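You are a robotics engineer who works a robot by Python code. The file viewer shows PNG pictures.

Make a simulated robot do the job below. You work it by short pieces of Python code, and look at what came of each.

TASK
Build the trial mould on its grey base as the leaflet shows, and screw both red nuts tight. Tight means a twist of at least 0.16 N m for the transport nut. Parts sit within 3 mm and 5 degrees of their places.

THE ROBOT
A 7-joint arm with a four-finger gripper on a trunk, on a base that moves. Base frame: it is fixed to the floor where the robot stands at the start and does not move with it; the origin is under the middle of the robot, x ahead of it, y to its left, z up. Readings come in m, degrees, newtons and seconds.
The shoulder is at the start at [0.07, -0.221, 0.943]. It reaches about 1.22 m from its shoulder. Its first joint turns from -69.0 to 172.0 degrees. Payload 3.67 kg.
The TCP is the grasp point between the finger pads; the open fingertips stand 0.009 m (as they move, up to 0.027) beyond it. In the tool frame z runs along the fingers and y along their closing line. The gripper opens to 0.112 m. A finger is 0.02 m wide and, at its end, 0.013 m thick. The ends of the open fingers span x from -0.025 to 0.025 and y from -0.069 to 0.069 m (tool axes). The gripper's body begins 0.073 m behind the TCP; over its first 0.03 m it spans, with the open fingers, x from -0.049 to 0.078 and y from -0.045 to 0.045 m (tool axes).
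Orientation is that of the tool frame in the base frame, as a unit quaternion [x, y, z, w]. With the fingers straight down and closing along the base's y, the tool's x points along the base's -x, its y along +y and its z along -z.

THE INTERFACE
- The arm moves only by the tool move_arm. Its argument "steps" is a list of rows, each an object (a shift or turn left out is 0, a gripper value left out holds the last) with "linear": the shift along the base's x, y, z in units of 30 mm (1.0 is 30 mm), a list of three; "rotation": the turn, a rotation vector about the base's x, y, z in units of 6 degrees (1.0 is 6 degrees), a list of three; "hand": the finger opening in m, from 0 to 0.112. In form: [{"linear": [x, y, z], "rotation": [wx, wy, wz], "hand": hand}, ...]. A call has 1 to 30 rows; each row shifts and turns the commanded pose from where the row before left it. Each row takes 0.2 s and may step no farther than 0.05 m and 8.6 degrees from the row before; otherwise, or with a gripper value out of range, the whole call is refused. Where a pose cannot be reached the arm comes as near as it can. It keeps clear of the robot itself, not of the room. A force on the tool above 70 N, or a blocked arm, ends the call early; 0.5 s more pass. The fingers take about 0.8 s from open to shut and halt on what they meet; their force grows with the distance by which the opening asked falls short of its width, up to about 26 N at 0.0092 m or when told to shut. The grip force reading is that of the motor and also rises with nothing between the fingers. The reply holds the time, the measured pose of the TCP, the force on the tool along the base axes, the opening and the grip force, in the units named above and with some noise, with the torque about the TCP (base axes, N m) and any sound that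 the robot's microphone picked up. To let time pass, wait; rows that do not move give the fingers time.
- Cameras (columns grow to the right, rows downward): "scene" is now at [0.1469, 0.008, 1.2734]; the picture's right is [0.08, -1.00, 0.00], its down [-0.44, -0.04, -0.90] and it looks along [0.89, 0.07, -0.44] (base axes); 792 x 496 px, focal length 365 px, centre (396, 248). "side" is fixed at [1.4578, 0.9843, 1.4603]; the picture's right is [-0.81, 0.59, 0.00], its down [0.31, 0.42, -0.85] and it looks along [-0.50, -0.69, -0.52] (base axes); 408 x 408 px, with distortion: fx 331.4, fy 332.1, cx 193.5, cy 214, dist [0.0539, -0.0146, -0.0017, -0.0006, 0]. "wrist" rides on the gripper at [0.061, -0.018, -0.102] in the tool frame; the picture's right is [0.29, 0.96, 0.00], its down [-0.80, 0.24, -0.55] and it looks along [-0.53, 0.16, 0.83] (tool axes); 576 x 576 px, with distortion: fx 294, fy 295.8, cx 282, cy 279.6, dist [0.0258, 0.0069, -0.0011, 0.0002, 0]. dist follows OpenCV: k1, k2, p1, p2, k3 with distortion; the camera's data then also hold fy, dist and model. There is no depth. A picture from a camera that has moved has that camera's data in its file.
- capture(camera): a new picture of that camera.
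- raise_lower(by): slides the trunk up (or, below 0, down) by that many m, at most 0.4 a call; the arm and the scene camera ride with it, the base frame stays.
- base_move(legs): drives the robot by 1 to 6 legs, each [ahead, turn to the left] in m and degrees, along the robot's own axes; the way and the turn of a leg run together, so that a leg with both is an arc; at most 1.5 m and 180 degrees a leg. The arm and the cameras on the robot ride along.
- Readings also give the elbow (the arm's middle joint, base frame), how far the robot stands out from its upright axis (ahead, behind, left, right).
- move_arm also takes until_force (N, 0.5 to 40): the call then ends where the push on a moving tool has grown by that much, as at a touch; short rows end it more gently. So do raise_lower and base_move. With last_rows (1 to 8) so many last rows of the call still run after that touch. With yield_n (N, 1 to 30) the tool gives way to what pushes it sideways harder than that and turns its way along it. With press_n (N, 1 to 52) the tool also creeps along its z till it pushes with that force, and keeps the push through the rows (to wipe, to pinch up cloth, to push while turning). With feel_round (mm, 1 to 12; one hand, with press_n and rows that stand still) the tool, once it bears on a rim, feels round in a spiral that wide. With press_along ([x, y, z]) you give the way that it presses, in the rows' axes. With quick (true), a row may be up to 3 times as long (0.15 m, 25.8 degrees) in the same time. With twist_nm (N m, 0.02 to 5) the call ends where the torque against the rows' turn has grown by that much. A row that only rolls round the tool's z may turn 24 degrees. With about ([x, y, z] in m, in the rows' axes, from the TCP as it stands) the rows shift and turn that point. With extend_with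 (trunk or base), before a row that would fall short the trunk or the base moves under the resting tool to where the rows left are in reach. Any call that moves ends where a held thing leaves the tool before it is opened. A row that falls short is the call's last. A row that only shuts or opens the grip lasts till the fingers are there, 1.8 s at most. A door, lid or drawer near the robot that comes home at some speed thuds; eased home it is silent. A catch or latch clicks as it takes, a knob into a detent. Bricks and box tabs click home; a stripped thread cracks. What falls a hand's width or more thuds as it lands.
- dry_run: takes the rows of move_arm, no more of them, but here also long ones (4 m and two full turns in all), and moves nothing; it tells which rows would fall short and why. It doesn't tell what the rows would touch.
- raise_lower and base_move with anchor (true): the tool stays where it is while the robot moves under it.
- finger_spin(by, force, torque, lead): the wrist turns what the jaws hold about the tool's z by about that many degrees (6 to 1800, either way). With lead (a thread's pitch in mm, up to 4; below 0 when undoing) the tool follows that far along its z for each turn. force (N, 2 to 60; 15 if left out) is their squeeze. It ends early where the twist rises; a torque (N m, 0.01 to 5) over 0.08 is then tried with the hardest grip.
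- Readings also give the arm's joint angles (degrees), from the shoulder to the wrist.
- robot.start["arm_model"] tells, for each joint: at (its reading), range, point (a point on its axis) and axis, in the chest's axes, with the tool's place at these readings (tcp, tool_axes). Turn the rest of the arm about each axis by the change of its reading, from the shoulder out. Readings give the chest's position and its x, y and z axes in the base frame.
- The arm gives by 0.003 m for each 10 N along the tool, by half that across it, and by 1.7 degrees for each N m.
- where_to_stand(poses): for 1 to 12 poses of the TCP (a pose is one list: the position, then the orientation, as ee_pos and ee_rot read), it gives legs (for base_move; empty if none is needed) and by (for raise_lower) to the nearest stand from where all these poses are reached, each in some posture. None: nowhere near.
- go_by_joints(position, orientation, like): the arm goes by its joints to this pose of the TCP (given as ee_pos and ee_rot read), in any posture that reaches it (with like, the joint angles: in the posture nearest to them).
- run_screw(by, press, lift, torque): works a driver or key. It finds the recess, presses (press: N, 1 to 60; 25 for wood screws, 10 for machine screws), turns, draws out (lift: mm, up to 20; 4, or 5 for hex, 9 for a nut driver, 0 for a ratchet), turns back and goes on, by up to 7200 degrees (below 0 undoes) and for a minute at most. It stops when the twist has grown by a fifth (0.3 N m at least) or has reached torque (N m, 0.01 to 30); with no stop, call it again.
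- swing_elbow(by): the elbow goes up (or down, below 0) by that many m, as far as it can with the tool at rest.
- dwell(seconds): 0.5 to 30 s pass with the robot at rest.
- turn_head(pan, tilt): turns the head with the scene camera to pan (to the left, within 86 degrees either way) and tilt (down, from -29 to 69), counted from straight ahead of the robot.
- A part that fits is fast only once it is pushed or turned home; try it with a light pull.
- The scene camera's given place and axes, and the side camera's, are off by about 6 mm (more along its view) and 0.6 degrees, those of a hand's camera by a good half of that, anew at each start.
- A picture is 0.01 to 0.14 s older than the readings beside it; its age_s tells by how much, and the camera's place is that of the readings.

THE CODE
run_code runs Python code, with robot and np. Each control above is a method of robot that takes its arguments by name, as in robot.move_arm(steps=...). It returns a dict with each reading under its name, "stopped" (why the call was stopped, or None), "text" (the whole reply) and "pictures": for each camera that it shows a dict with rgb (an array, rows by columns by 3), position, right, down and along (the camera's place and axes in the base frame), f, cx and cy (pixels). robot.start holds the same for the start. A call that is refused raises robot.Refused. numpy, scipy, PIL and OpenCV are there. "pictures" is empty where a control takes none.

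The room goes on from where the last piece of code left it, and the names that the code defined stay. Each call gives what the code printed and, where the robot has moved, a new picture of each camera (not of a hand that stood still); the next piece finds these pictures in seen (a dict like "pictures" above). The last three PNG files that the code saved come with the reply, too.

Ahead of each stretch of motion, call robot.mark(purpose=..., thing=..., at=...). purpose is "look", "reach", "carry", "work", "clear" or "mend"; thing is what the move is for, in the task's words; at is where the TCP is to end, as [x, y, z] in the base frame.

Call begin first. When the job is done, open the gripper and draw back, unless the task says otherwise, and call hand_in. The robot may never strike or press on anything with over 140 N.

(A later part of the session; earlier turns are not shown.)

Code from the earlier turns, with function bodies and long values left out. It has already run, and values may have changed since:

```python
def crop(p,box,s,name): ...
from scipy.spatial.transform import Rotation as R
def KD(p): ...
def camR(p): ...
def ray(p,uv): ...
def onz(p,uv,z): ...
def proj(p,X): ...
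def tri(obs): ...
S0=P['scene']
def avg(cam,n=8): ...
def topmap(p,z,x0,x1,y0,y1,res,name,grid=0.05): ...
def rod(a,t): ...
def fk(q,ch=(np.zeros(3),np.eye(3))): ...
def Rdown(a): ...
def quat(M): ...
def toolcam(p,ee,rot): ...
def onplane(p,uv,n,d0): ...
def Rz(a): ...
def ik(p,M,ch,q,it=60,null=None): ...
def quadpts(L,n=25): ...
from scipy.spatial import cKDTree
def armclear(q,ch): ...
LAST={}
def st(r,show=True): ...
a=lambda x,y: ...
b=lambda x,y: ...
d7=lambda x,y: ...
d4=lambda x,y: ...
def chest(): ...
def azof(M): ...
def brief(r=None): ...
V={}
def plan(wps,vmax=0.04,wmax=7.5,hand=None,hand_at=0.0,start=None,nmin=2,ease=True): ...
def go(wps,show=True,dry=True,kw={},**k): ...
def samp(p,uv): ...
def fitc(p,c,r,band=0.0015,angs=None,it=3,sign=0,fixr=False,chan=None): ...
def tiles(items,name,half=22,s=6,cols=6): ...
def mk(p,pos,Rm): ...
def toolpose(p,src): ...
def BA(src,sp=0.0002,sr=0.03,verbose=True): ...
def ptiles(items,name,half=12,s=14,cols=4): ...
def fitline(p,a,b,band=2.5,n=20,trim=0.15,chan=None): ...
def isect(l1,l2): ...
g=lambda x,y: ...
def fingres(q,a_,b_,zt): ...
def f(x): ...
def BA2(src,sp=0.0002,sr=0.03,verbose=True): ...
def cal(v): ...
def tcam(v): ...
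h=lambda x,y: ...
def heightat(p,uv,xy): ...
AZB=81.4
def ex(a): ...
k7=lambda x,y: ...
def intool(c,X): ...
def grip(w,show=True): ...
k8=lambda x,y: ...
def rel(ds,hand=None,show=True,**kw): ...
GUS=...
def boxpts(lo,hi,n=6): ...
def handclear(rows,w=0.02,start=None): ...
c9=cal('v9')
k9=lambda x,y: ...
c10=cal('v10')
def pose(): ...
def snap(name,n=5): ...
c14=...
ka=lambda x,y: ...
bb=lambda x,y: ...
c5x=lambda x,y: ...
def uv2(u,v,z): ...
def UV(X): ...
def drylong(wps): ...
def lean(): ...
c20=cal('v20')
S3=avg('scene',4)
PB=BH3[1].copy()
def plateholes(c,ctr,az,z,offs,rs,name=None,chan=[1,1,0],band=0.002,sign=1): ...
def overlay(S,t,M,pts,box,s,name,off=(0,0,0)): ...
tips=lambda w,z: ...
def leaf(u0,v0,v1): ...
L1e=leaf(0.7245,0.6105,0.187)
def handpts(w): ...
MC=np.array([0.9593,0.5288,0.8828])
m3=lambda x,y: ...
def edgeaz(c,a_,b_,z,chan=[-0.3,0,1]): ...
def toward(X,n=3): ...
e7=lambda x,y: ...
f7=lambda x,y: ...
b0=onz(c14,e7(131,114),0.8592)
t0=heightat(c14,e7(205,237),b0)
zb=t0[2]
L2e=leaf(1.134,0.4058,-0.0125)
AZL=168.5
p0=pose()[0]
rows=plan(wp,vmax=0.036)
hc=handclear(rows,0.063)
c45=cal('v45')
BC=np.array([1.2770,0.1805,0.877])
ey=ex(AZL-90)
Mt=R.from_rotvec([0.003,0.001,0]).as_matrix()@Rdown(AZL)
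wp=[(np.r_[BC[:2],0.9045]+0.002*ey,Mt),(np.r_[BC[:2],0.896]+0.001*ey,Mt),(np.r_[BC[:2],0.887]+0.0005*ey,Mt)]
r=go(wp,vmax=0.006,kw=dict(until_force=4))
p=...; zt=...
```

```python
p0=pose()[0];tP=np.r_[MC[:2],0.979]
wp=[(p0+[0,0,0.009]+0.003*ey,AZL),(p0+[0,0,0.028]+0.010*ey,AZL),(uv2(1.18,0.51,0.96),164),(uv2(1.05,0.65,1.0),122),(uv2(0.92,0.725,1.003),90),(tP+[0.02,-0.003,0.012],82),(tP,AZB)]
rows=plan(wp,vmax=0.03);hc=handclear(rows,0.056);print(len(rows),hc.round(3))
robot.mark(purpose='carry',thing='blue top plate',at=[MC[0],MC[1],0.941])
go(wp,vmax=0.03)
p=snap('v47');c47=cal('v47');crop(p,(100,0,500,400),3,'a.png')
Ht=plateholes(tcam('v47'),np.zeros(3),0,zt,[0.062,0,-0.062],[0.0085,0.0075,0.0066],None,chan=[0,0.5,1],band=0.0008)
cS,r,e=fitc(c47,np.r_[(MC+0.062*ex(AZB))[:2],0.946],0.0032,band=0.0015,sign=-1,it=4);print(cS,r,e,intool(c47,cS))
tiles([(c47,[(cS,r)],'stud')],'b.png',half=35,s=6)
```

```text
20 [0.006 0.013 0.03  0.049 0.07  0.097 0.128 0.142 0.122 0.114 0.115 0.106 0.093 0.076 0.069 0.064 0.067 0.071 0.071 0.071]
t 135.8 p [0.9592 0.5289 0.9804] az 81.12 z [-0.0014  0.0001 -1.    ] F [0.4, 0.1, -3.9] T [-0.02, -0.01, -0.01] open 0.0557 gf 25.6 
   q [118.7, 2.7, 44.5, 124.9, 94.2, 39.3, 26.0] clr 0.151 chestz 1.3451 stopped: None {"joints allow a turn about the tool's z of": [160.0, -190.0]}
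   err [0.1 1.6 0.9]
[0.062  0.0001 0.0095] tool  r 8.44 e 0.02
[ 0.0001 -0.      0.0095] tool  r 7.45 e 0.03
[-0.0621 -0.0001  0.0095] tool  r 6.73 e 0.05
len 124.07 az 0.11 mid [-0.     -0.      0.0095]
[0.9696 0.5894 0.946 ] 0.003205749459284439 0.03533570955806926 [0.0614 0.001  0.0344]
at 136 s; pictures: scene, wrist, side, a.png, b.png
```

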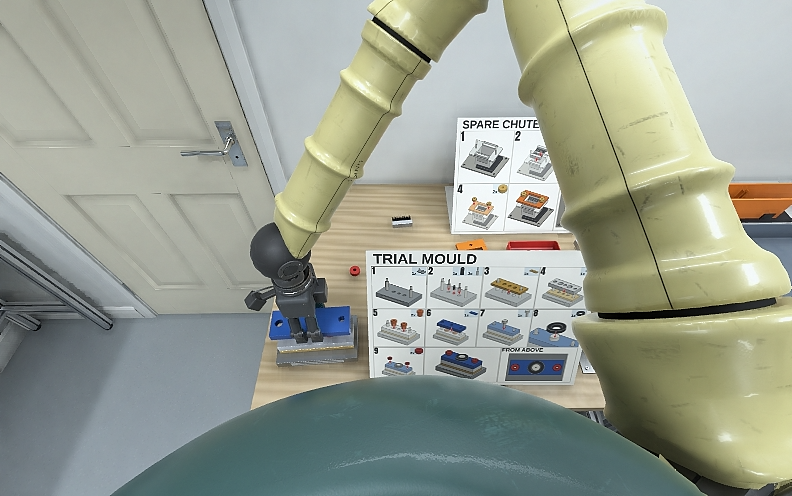

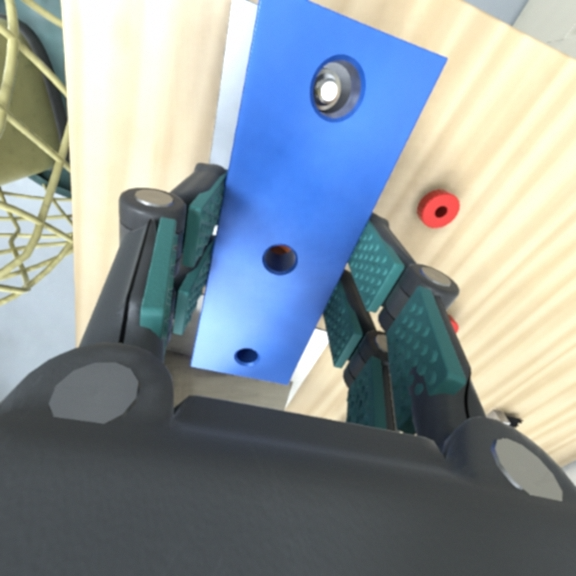

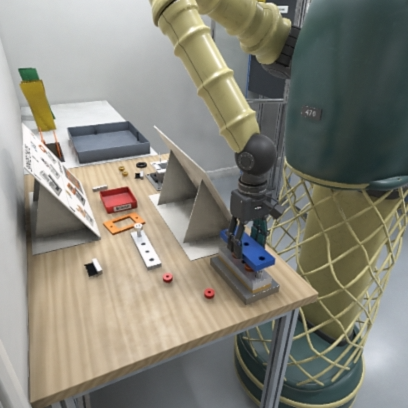

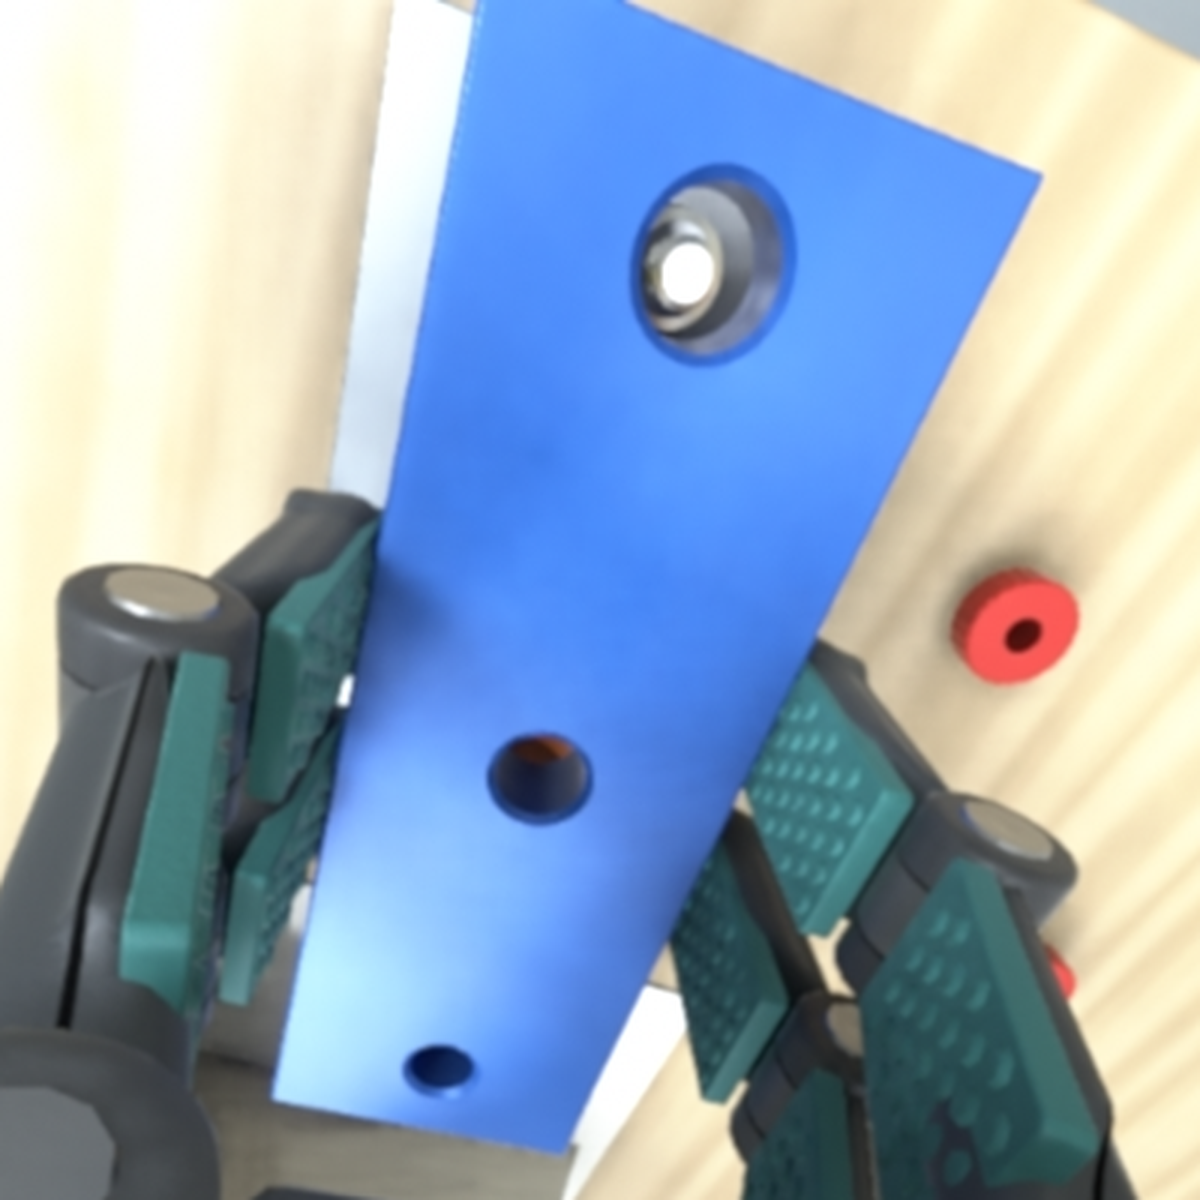

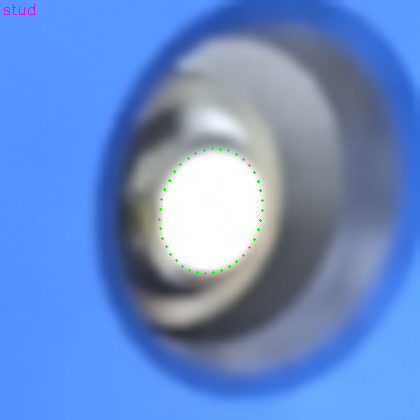

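```python
az_,x0=edgeaz(c47,m3(393,3),m3(329,480),0.8828);print(az_,(x0-MC[:2])@ex(AZB-90)[:2])
az_=0.5*(az_+AZB);yaw=az_-(azof(c47['M'])-0.1)
d=cS-0.062*ex(az_)-(c47['t']+c47['M']@np.array([0,0.0,0.027]));d[2]=0;print(d*1e3,yaw)
if np.linalg.norm(d)<0.003 and abs(yaw)<0.8:
    ds=[d+[0,0,-0.003]]+[[0,0,-0.005]]*3+[[0,0,-0.003]]*6+[[0,0,-0.002]]*5
    rows=[{'linear':[float(v)/0.03 for v in x]} for x in ds];rows[0]['rotation']=[0,0,float(yaw)/6]
    st(robot.move_arm(steps=rows,until_force=9),False);brief()
    p=snap('v48',4);crop(p,(100,0,500,400),3,'a.png')
```

```text
81.72567 -0.04917198314196406
[ 1.321  -0.8498  0.    ] 0.5393562919129806
t 139.2 p [0.9599 0.528  0.942 ] az 81.69 z [-0.0009 -0.0008 -1.    ] F [-0.8, 1.1, -1.8] T [-0.06, -0.03, -0.02] open 0.0557 gf 26.0 
   q [115.4, 1.0, 42.1, 123.3, 89.4, 37.7, 28.7] clr 0.128 chestz 1.345 stopped: stopped in row 14: the force on the tool changed by as much as was asked; the commanded pose now lies on the row's line, as far along as the tool got {"joints allow a turn about the tool's z of": [140.0, -200.0], 'stopped in row 14': "the force on the tool changed by as much as was asked; the commanded pose now lies on the row's line, as far along as the tool got"}
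at 139 s; pictures: scene, wrist, side, a.png
```

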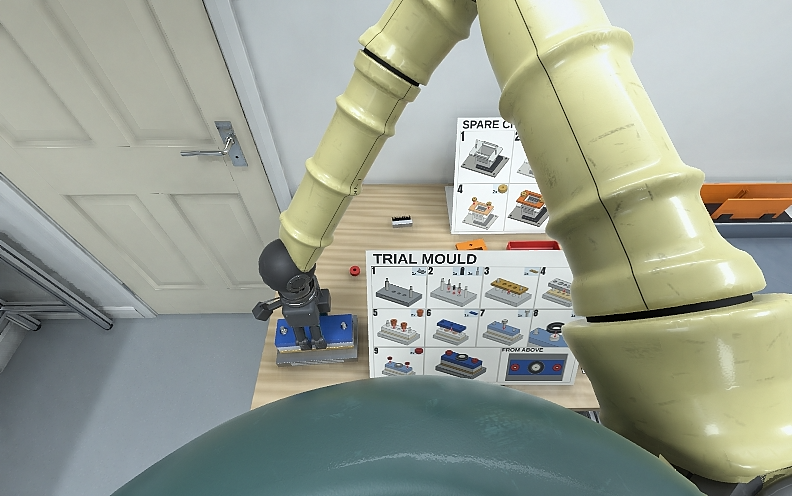

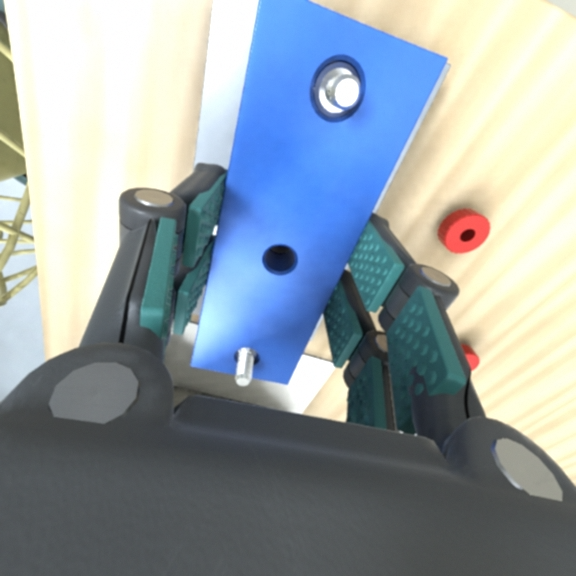

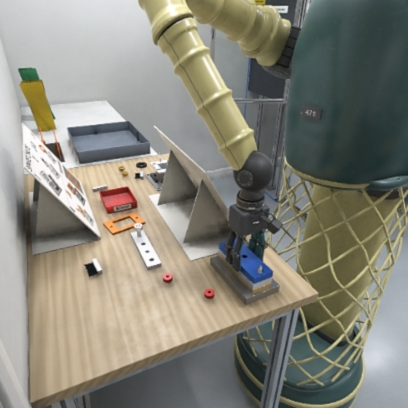

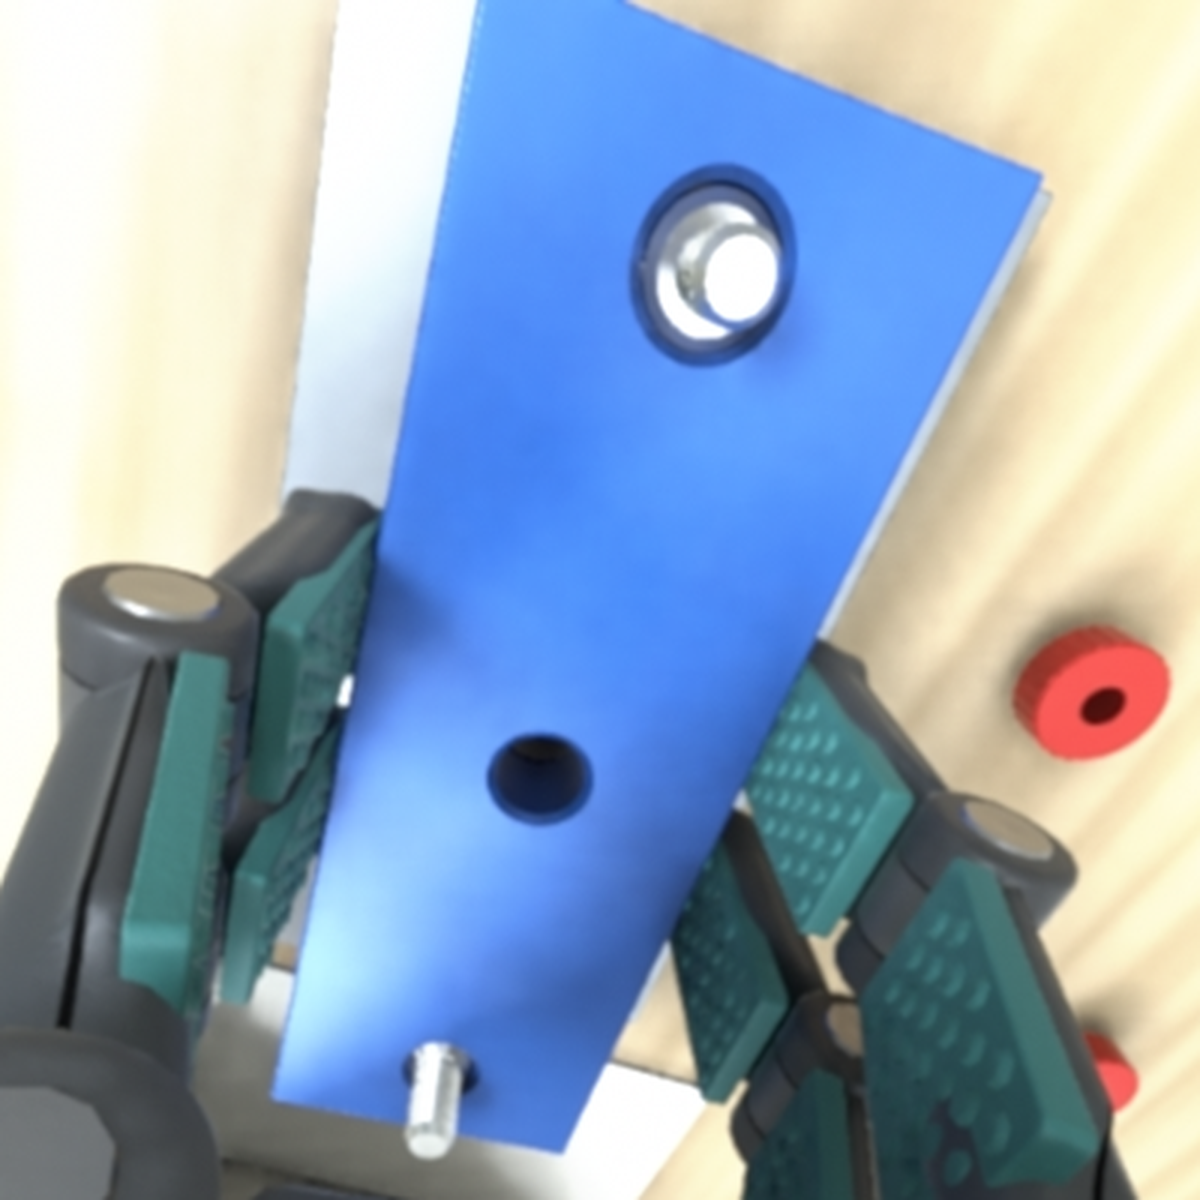

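```python
SB=np.array([1.0957,0.2131,0.909])
p0=pose()[0]
robot.mark(purpose='clear',thing='blue top plate',at=list(p0+[0,0,0.03]))
grip(0.068,False);p=snap('v49',4)
Ht=plateholes(tcam('v49'),np.zeros(3),0,zt,[0.062,0,-0.062],[0.0085,0.0075,0.0066],None,chan=[0,0.5,1],band=0.001);print(p['ee'])
robot.mark(purpose='reach',thing='sprue bush',at=[SB[0],SB[1],0.927])
wp=[(p0+[0,0,0.022],AZB),(p0+[0.03,-0.003,0.048],AZB),([1.06,0.495,1.0],AZB),([1.115,0.40,1.0],AZB),(SB+[0.005,0.03,0.07],AZB),(SB+[0,0,0.038],AZB)]
hc=handclear(plan(wp),0.06);print(hc.round(3))
go(wp,hand=0.04,hand_at=0.4)
p=snap('v50');c50=cal('v50');crop(p,(210,160,350,300),8,'a.png')
crop(avg('side',3),(190,220,300,315),9,'b.png')
crop(V['v10'],(0,150,140,280),7,'c.png')
```

```text
[ 0.0622 -0.0001  0.0095] tool  r 8.50 e 0.02
[ 0.     -0.0002  0.0095] tool  r 7.46 e 0.05
[-0.0623 -0.0005  0.0095] tool  r 6.94 e 0.07
len 124.56 az 0.22 mid [-0.0001 -0.0003  0.0095]
[0.9598 0.5282 0.942 ]
[0.069 0.07  0.07  0.062 0.06  0.065 0.077 0.082 0.08  0.079 0.083 0.09  0.093]
t 143.4 p [1.0947 0.2127 0.9459] az 81.75 z [-0.0056  0.0023 -1.    ] F [1.1, 0.1, 0.1] T [0.01, 0.0, 0.0] open 0.04 gf 0.1 
   q [119.0, 36.0, 27.9, 117.9, 94.6, 41.6, -16.0] clr 0.150 chestz 1.3445 stopped: None {"joints allow a turn about the tool's z of": [240.0, -150.0]}
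   err [-0.3  0.7 -1.3]
at 143 s; pictures: scene, wrist, side, a.png, b.png, c.png
```

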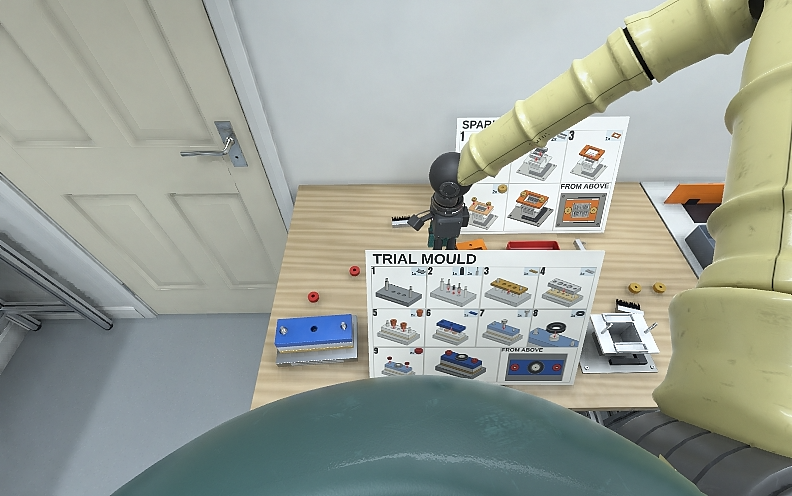

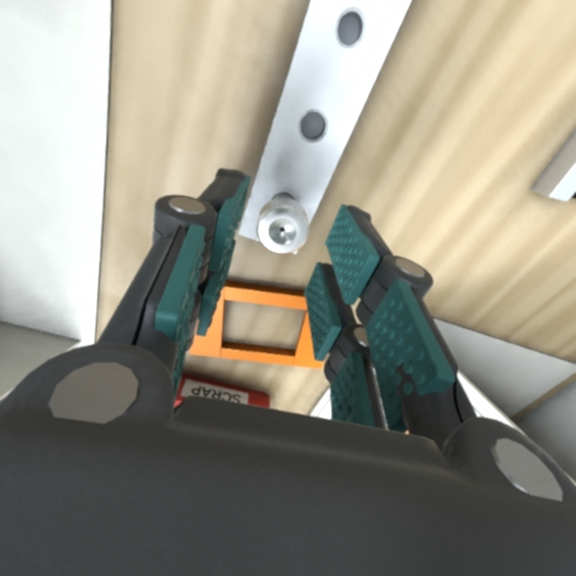

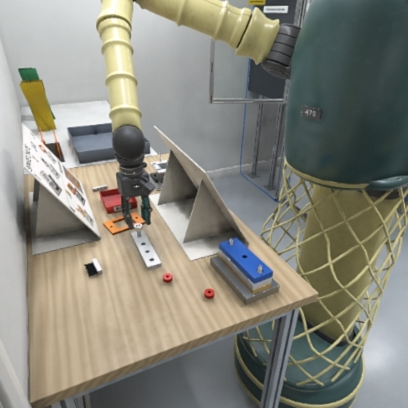

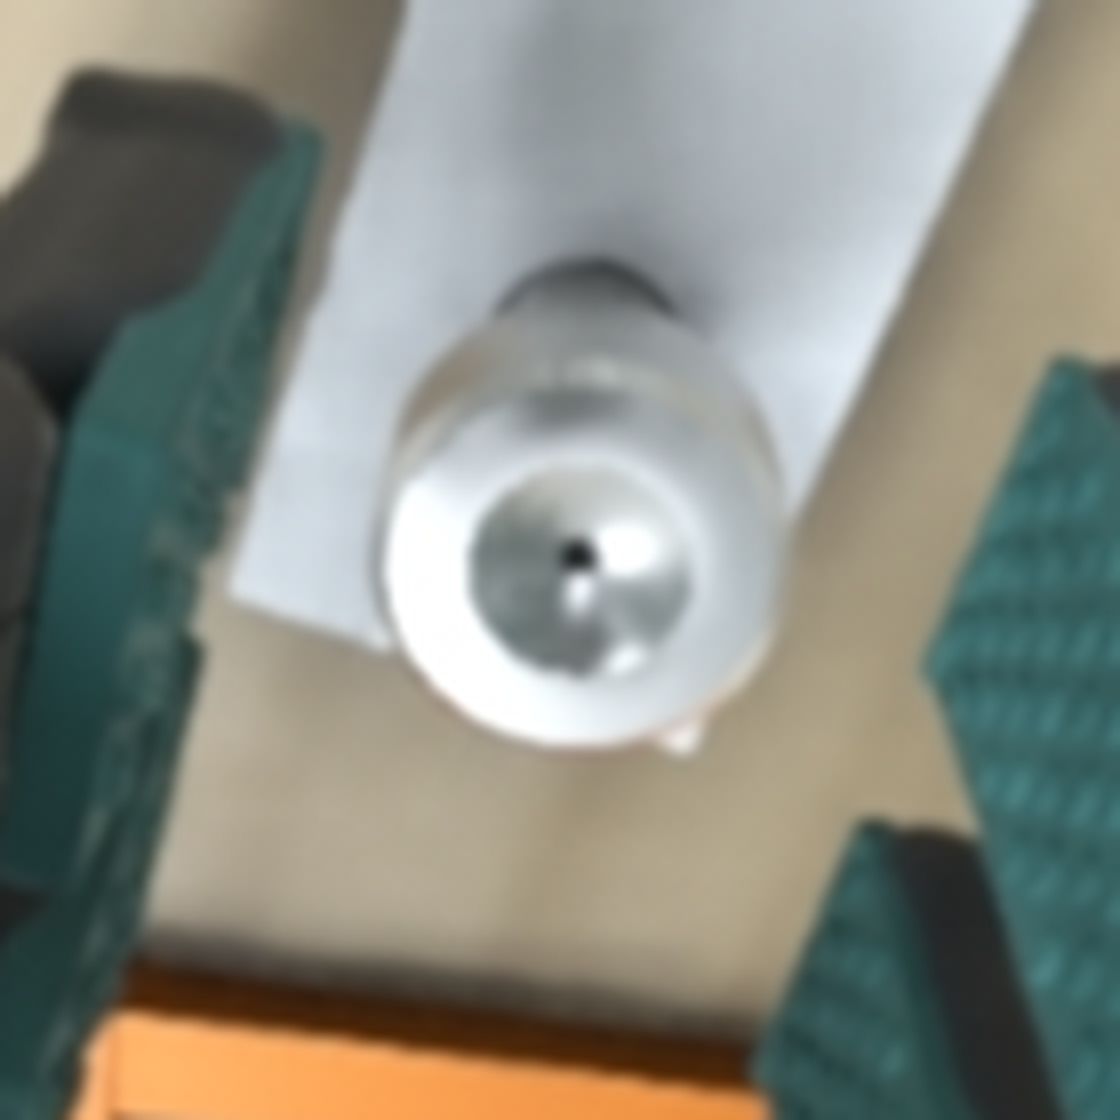

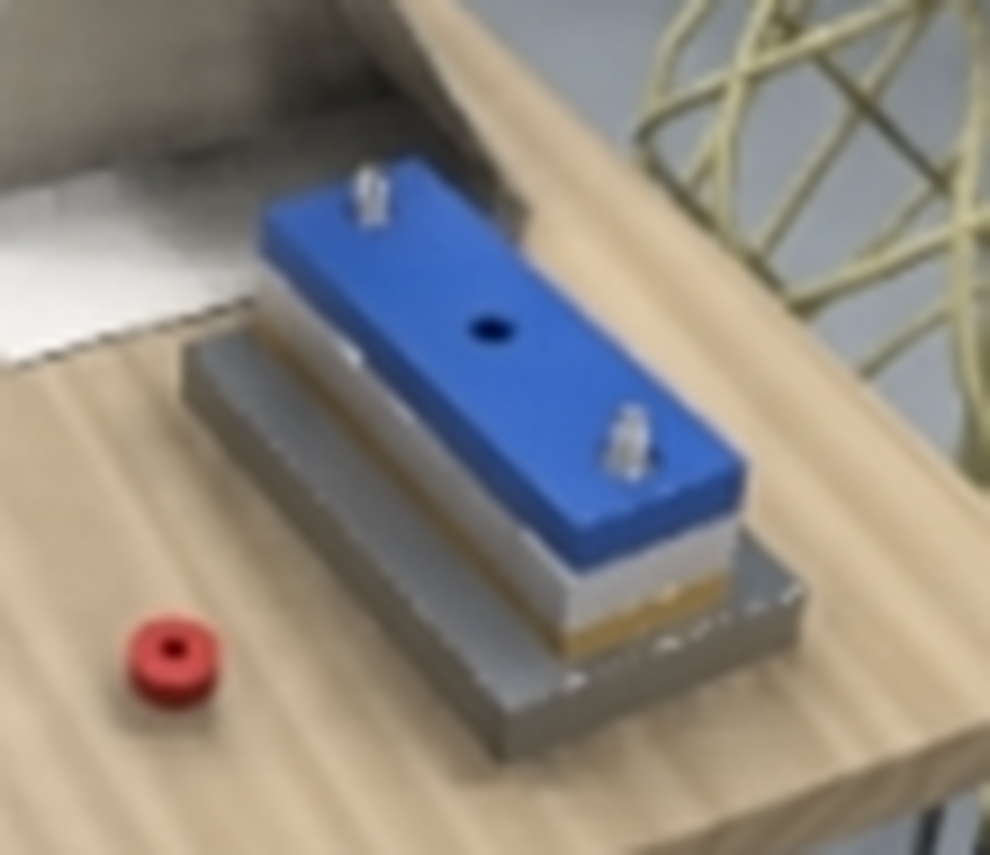

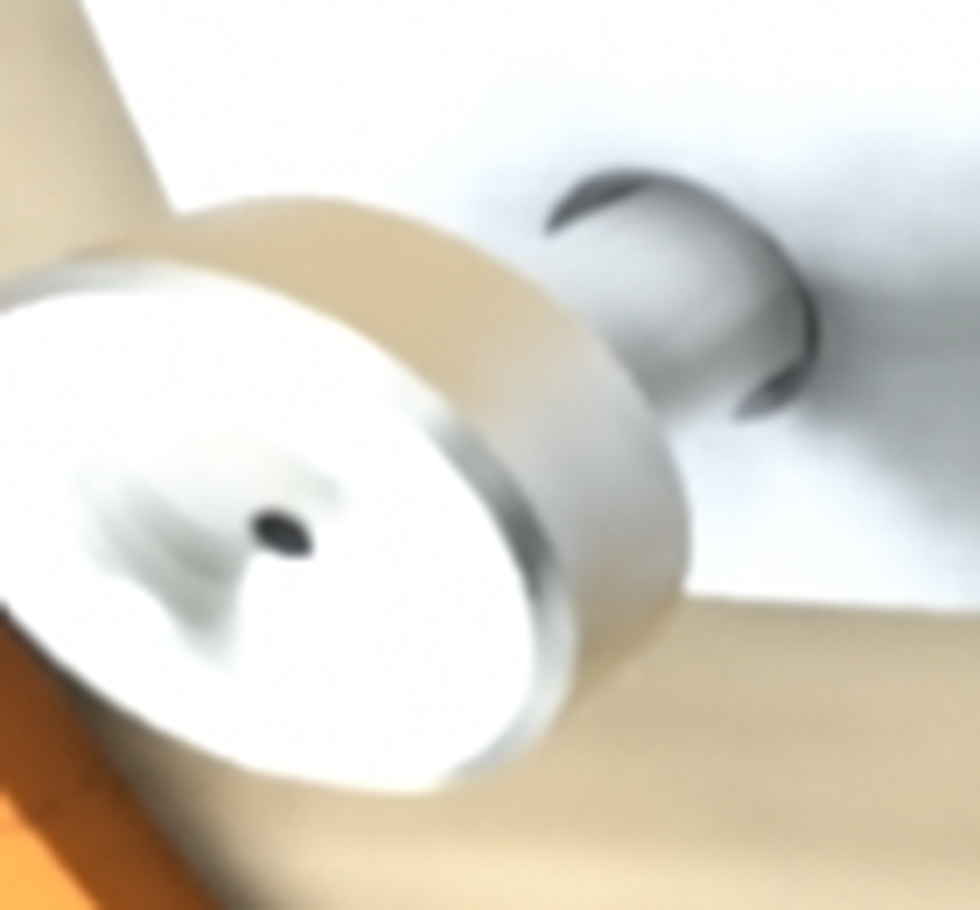

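```python
n8=lambda x,y:np.array([210+x/8-.5,160+y/8-.5]);o7=lambda x,y:np.array([x/7-.5,150+y/7-.5])
X,e=tri([(c50,n8(577,553)),(c10,o7(281,533))]);print('orifice',X,e)
it=[]
for z in(0.9095,0.9115):
    c,r,e=fitc(c50,onz(c50,n8(580,572),z),0.007,band=0.001,sign=1);print(z,c,r,e,intool(c50,c))
    c_,r_,e=fitc(c10,np.r_[X[:2],z],0.0122,band=0.0012,sign=-1,angs=np.arange(20,190,5),it=4);print('   v10',c_,r_,e)
for z in(0.8975,0.8995,0.9015):
    cb,rb,e=fitc(c10,np.r_[X[:2],z],0.013,band=0.0015,sign=1,angs=np.r_[np.arange(40,80,4),np.arange(135,180,4)],it=4,fixr=True);print(z,cb,e);it.append((c10,[(cb,rb),(c_,r_)],str(z)))
tiles(it+[(c50,[(c,r)],'')],'a.png',half=55,s=3)
```

```text
orifice [1.0945 0.2154 0.9106] [0.0004, 0.0004]
0.9095 [1.0953 0.2138 0.9095] 0.006946882632537985 0.02837656921018534 [0.001  0.0006 0.0364]
   v10 [1.0949 0.2132 0.9095] 0.013009878536925383 0.03395506561758559
0.9115 [1.0952 0.2146 0.9115] 0.006843967364564747 0.027932168600188996 [0.0019 0.0004 0.0344]
   v10 [1.0943 0.2151 0.9115] 0.012716630650031964 0.03429582655633048
0.8975 [1.0951 0.2163 0.8975] 0.10731317550796704
0.8995 [1.0948 0.2136 0.8995] 0.043809618280946996
0.9015 [1.0944 0.215  0.9015] 0.07646838274106825
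at 143 s; pictures: a.png
```

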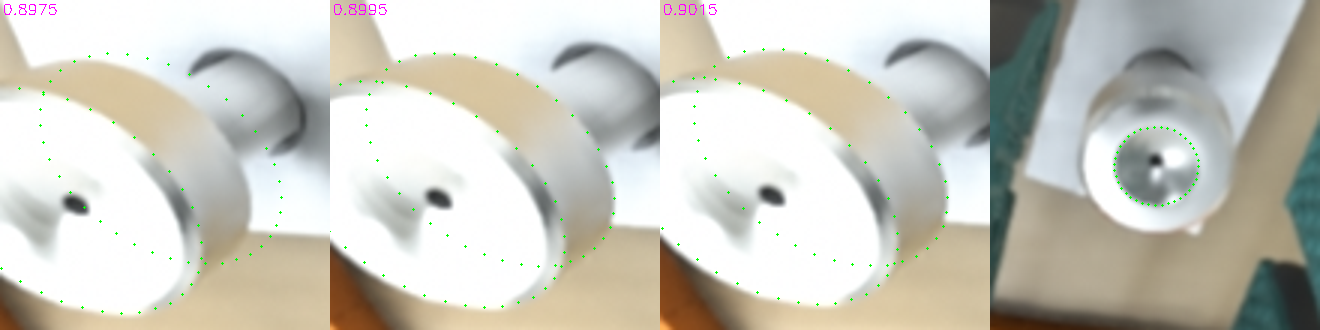

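```python
go([([1.0953,0.2139,0.937],AZB),([1.0953,0.2139,0.9285],AZB)],vmax=0.012)
grip(0.0)
p=snap('v51',4);q=tcam('v51');zt=p['ee'][2]-0.9097
ci,r,e=fitc(q,[0,0,zt],0.007,band=0.0015,sign=1,it=4);print(ci,r,e)
axis=R.from_quat(p['rot']).as_matrix().T@[0,0,-1];print(axis)
p0=pose()[0];tP=np.r_[MC[:2],1.003]-ci[0]*ex(AZB)
wp=[(p0+[0,0,0.022],AZB),(p0+[0.006,0.035,0.07],AZB),([1.115,0.39,1.025],AZB),([1.06,0.495,1.03],AZB),(tP+[0.02,-0.003,0.018],AZB),(tP,AZB)]
hc=handclear(plan(wp,vmax=0.035),0.03);print(hc.round(3))
if 0.022<LAST['opening']<0.03:
    robot.mark(purpose='carry',thing='sprue bush',at=[MC[0],MC[1],0.961])
    go(wp,vmax=0.035)
    p=snap('v52');c52=cal('v52');crop(p,(160,40,420,340),4,'a.png')
    ci2,r,e=fitc(tcam('v52'),ci,0.007,band=0.001,sign=0);print(ci2,r,e)
    cS,r,e=fitc(c52,np.r_[(MC+0.062*ex(AZB))[:2],0.9318],0.0085,band=0.002,sign=0,it=4);print(cS,r,e,intool(c52,cS))
    cH,r2,e=fitc(c52,cS-0.062*ex(AZB),0.0075,band=0.001,sign=1,angs=np.arange(30,150,5),fixr=True);print(cH,e,intool(c52,cH))
    tiles([(c52,[(cS,r)],'stud'),(c52,[(cH,r2)],'hole'),(tcam('v52'),[(ci2,0.007)],'')],'b.png',half=35,s=6)
```

```text
t 144.3 p [1.0964 0.2135 0.9284] az 81.26 z [ 0.0028  0.0005 -1.    ] F [0.3, 0.2, 0.6] T [0.01, -0.02, 0.01] open 0.04 gf 0.0 
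   q [117.3, 35.2, 27.6, 117.2, 92.4, 40.2, -13.8] clr 0.145 chestz 1.3445 stopped: None {"joints allow a turn about the tool's z of": [240.0, -150.0]}
   err [ 2.2 -1.  -0.5]
t 144.9 p [1.097  0.2139 0.9283] az 81.19 z [ 0.0029  0.0004 -1.    ] F [-0.1, 1.0, -0.4] T [0.03, 0.02, 0.0] open 0.0236 gf 25.4 
   q [117.3, 35.2, 27.6, 117.1, 92.5, 40.2, -13.8] clr 0.146 chestz 1.3444 stopped: None {'mean force': [0.38, -0.01, 0.15], "joints allow a turn about the tool's z of": [240.0, -150.0]}
[-0.0005  0.0004  0.0186] 0.006974748237404204 0.0306302246838603
[-0.0008 -0.0028  1.    ]
[0.101 0.099 0.096 0.094 0.09  0.085 0.081 0.073 0.062 0.059 0.061 0.068 0.073 0.073 0.072]
t 148.3 p [0.9571 0.53   1.0029] az 81.72 z [ 0.0015 -0.0079 -1.    ] F [-0.1, -0.5, -0.8] T [0.0, -0.04, 0.01] open 0.0236 gf 25.7 
   q [121.2, 3.0, 45.5, 125.6, 97.6, 39.8, 23.5] clr 0.168 chestz 1.3446 stopped: None {"joints allow a turn about the tool's z of": [170.0, -190.0]}
   err [-2.3686  1.4465 -0.2   ]
[-0.0005  0.0004  0.0186] 0.006908915212167422 0.04116953508575974
[0.9674 0.5899 0.9318] 0.008405607330199795 0.022160501646785978 [0.0613 0.0014 0.0707]
[0.9576 0.528  0.9318] 0.05745752891066548 [-0.0013  0.0006  0.0712]
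at 148 s; pictures: scene, wrist, side, a.png, b.png
```

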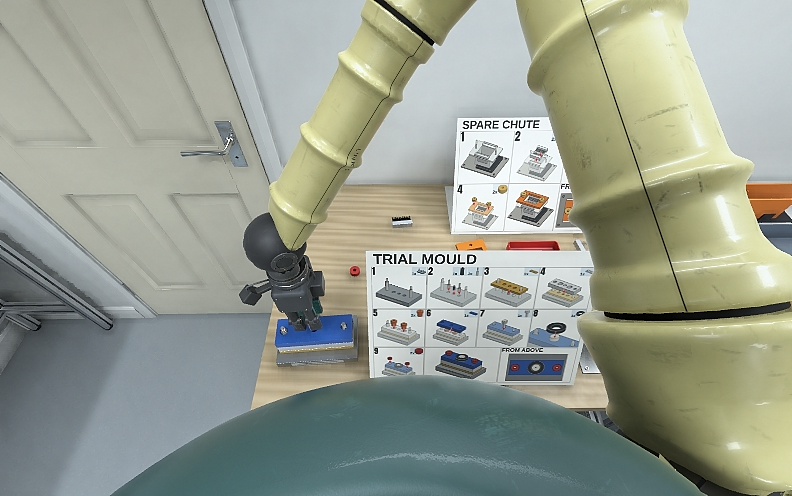

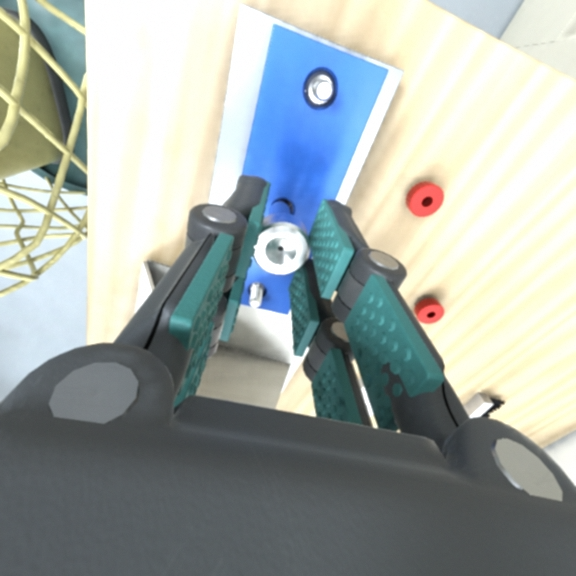

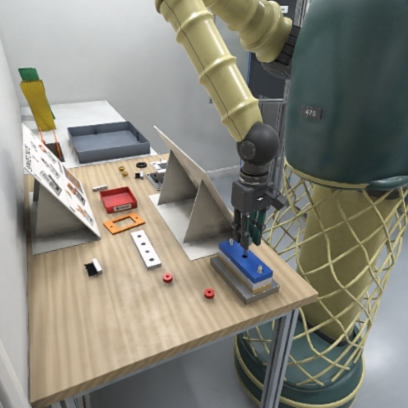

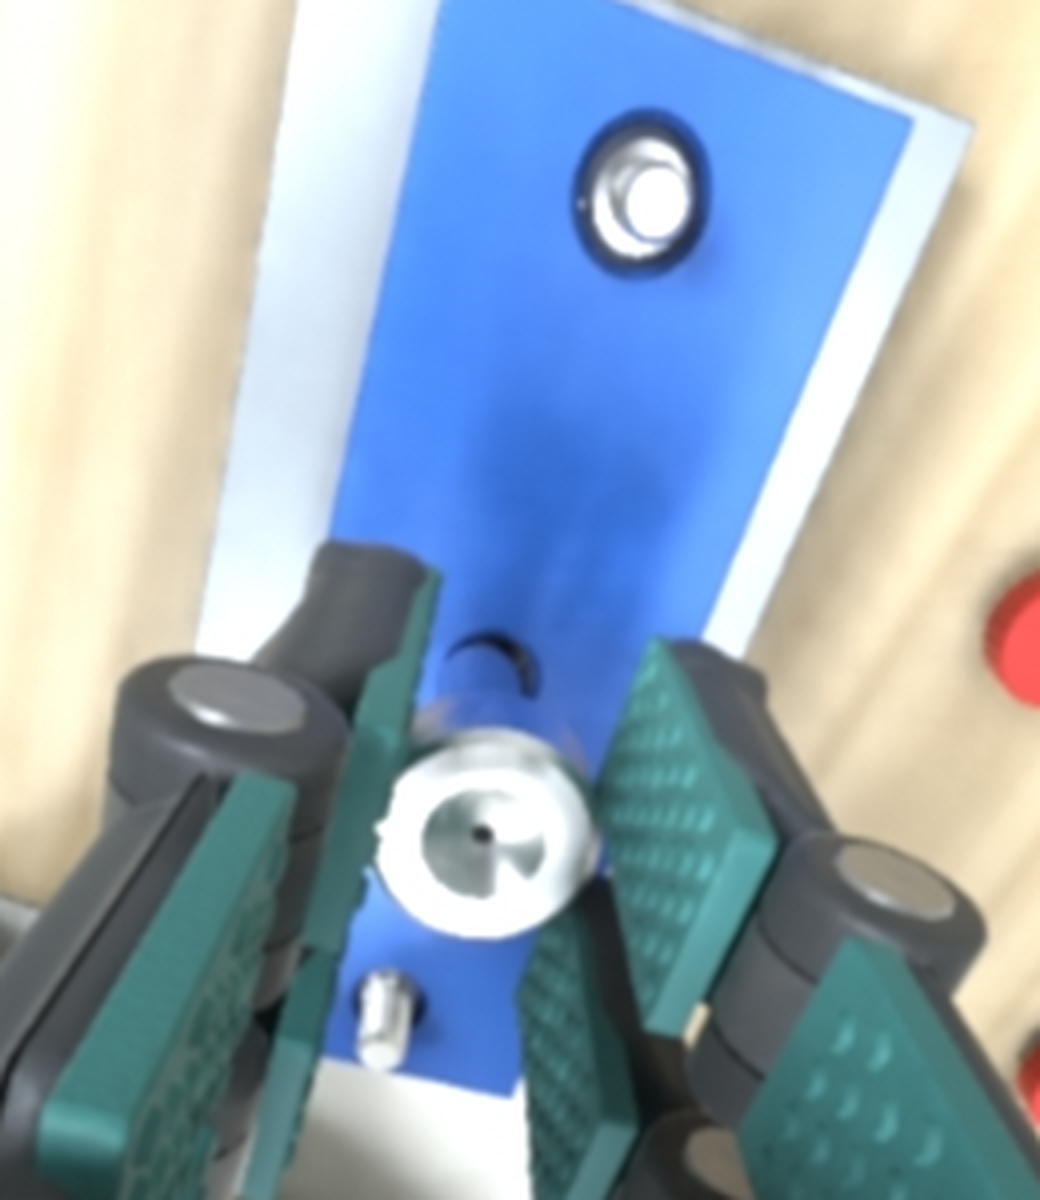

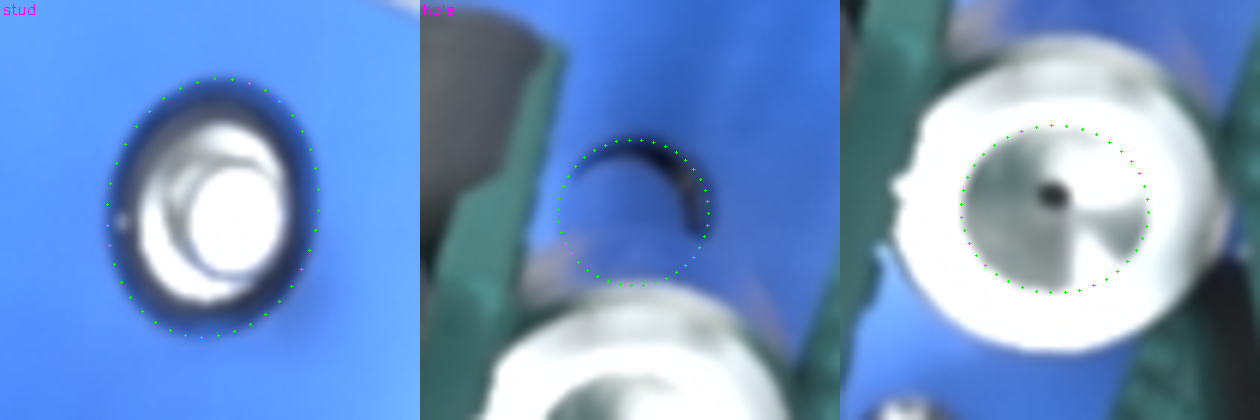

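```python
q=tcam('v52')
cb,r,e=fitc(q,[-0.0005,0.0001,0.0655],0.006,band=0.0012,sign=-1,angs=np.arange(-35,60,4),fixr=True,it=4);print('bottom',cb,r,e)
tgt=cS-0.062*ex(81.6)
d=tgt-(c52['t']+c52['M']@np.array([(cb[0]-0.0005)/2,cb[1],0.066]));d[2]=0;print(d*1e3)
if np.linalg.norm(d)<0.003:
    r=rel([d*0.9+[0,0,-0.002]]+[[0,0,-0.003]]*2+[[0,0,-0.004]]*7+[[0,0,-0.002]]*6,until_force=10)
    p=snap('v53',3);crop(p,(160,40,420,340),4,'a.png')
```

```text
bottom [-0.0001 -0.0009  0.0655] 0.006 0.05067165112064845
[ 2.1438 -0.7649  0.    ]
t 152.1 p [0.9594 0.5287 0.9607] az 81.72 z [ 0.0016 -0.0076 -1.    ] F [-0.6, -0.8, 0.0] T [-0.01, 0.02, 0.04] open 0.0236 gf 26.0 
   q [118.2, 0.7, 42.4, 124.0, 93.0, 37.2, 26.6] clr 0.142 chestz 1.3432 stopped: stopped in row 16: the force on the tool changed by as much as was asked; the commanded pose now lies on the row's line, as far along as the tool got {"joints allow a turn about the tool's z of": [150.0, -200.0], 'stopped in row 16': "the force on the tool changed by as much as was asked; the commanded pose now lies on the row's line, as far along as the tool got"}
at 152 s; pictures: scene, wrist, side, a.png
```

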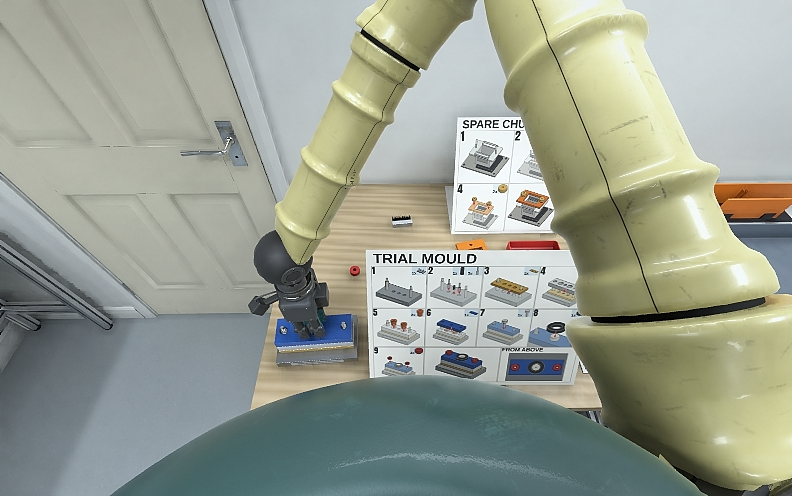

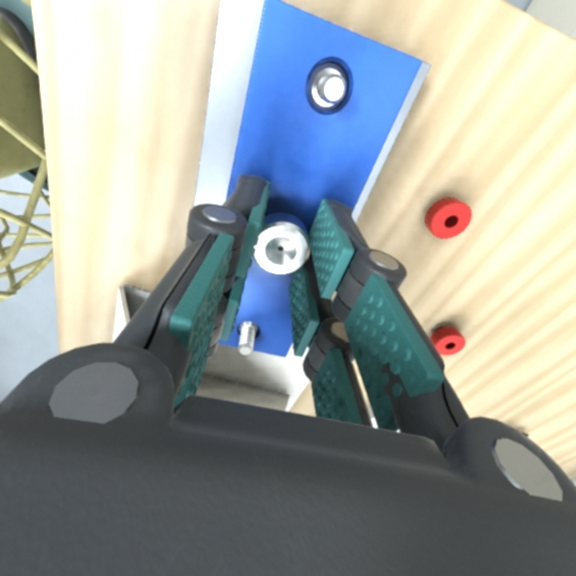

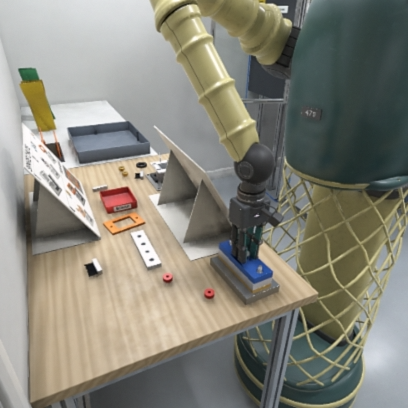

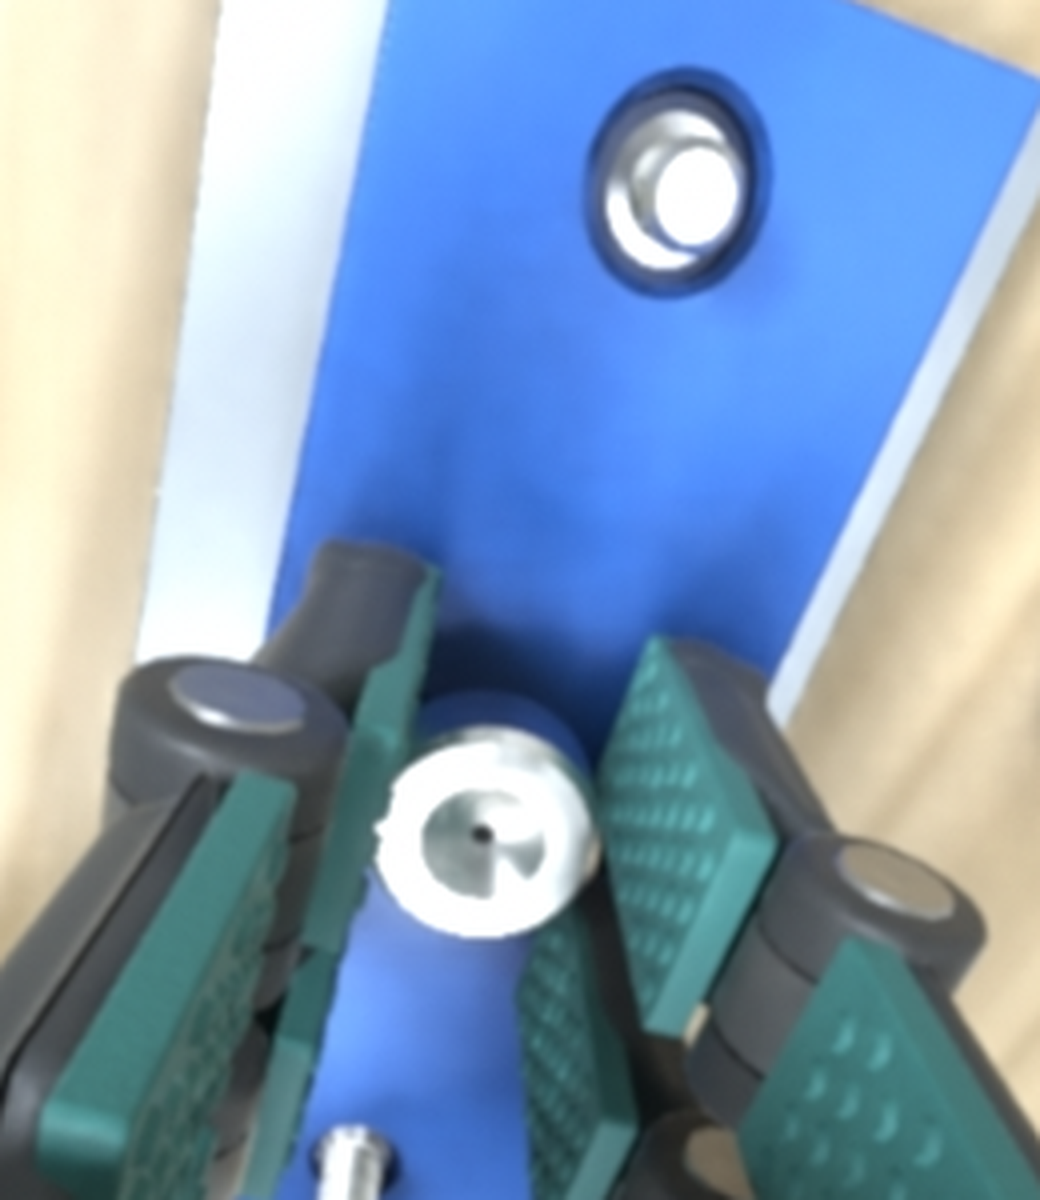

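```python
crop(S3,(570,280,720,390),8,'a.png')
s8=lambda x,y:(570+x/8-.5,280+y/8-.5)
X,e=tri([(S3,(682,321.5)),(S0,c5x(915,908))]);print('ring',X,e,UV(X))
X,e=tri([(S3,(653.5,323)),(S0,c5x(596,700))]);print('stud',X,e,UV(X))
X,e=tri([(S3,(570+590/7,130+663/7)),(c20,g(188,333))]);print('brass chk',X,e,onz(S3,(570+590/7,130+663/7),0.876),PB)
```

```text
ring [ 0.8293 -0.2856  0.875 ] [0.001, 0.001] [ 0.872  -0.0943  0.875 ]
stud [ 0.8101 -0.1388  0.9738] [0.0006, 0.0006] [0.8207 0.0445 0.9738]
brass chk [ 1.0803 -0.3907  0.8995] [0.0044, 0.0044] [ 1.0978 -0.4121  0.876 ] [ 1.0834 -0.4128  0.8695]
at 152 s; pictures: a.png
```

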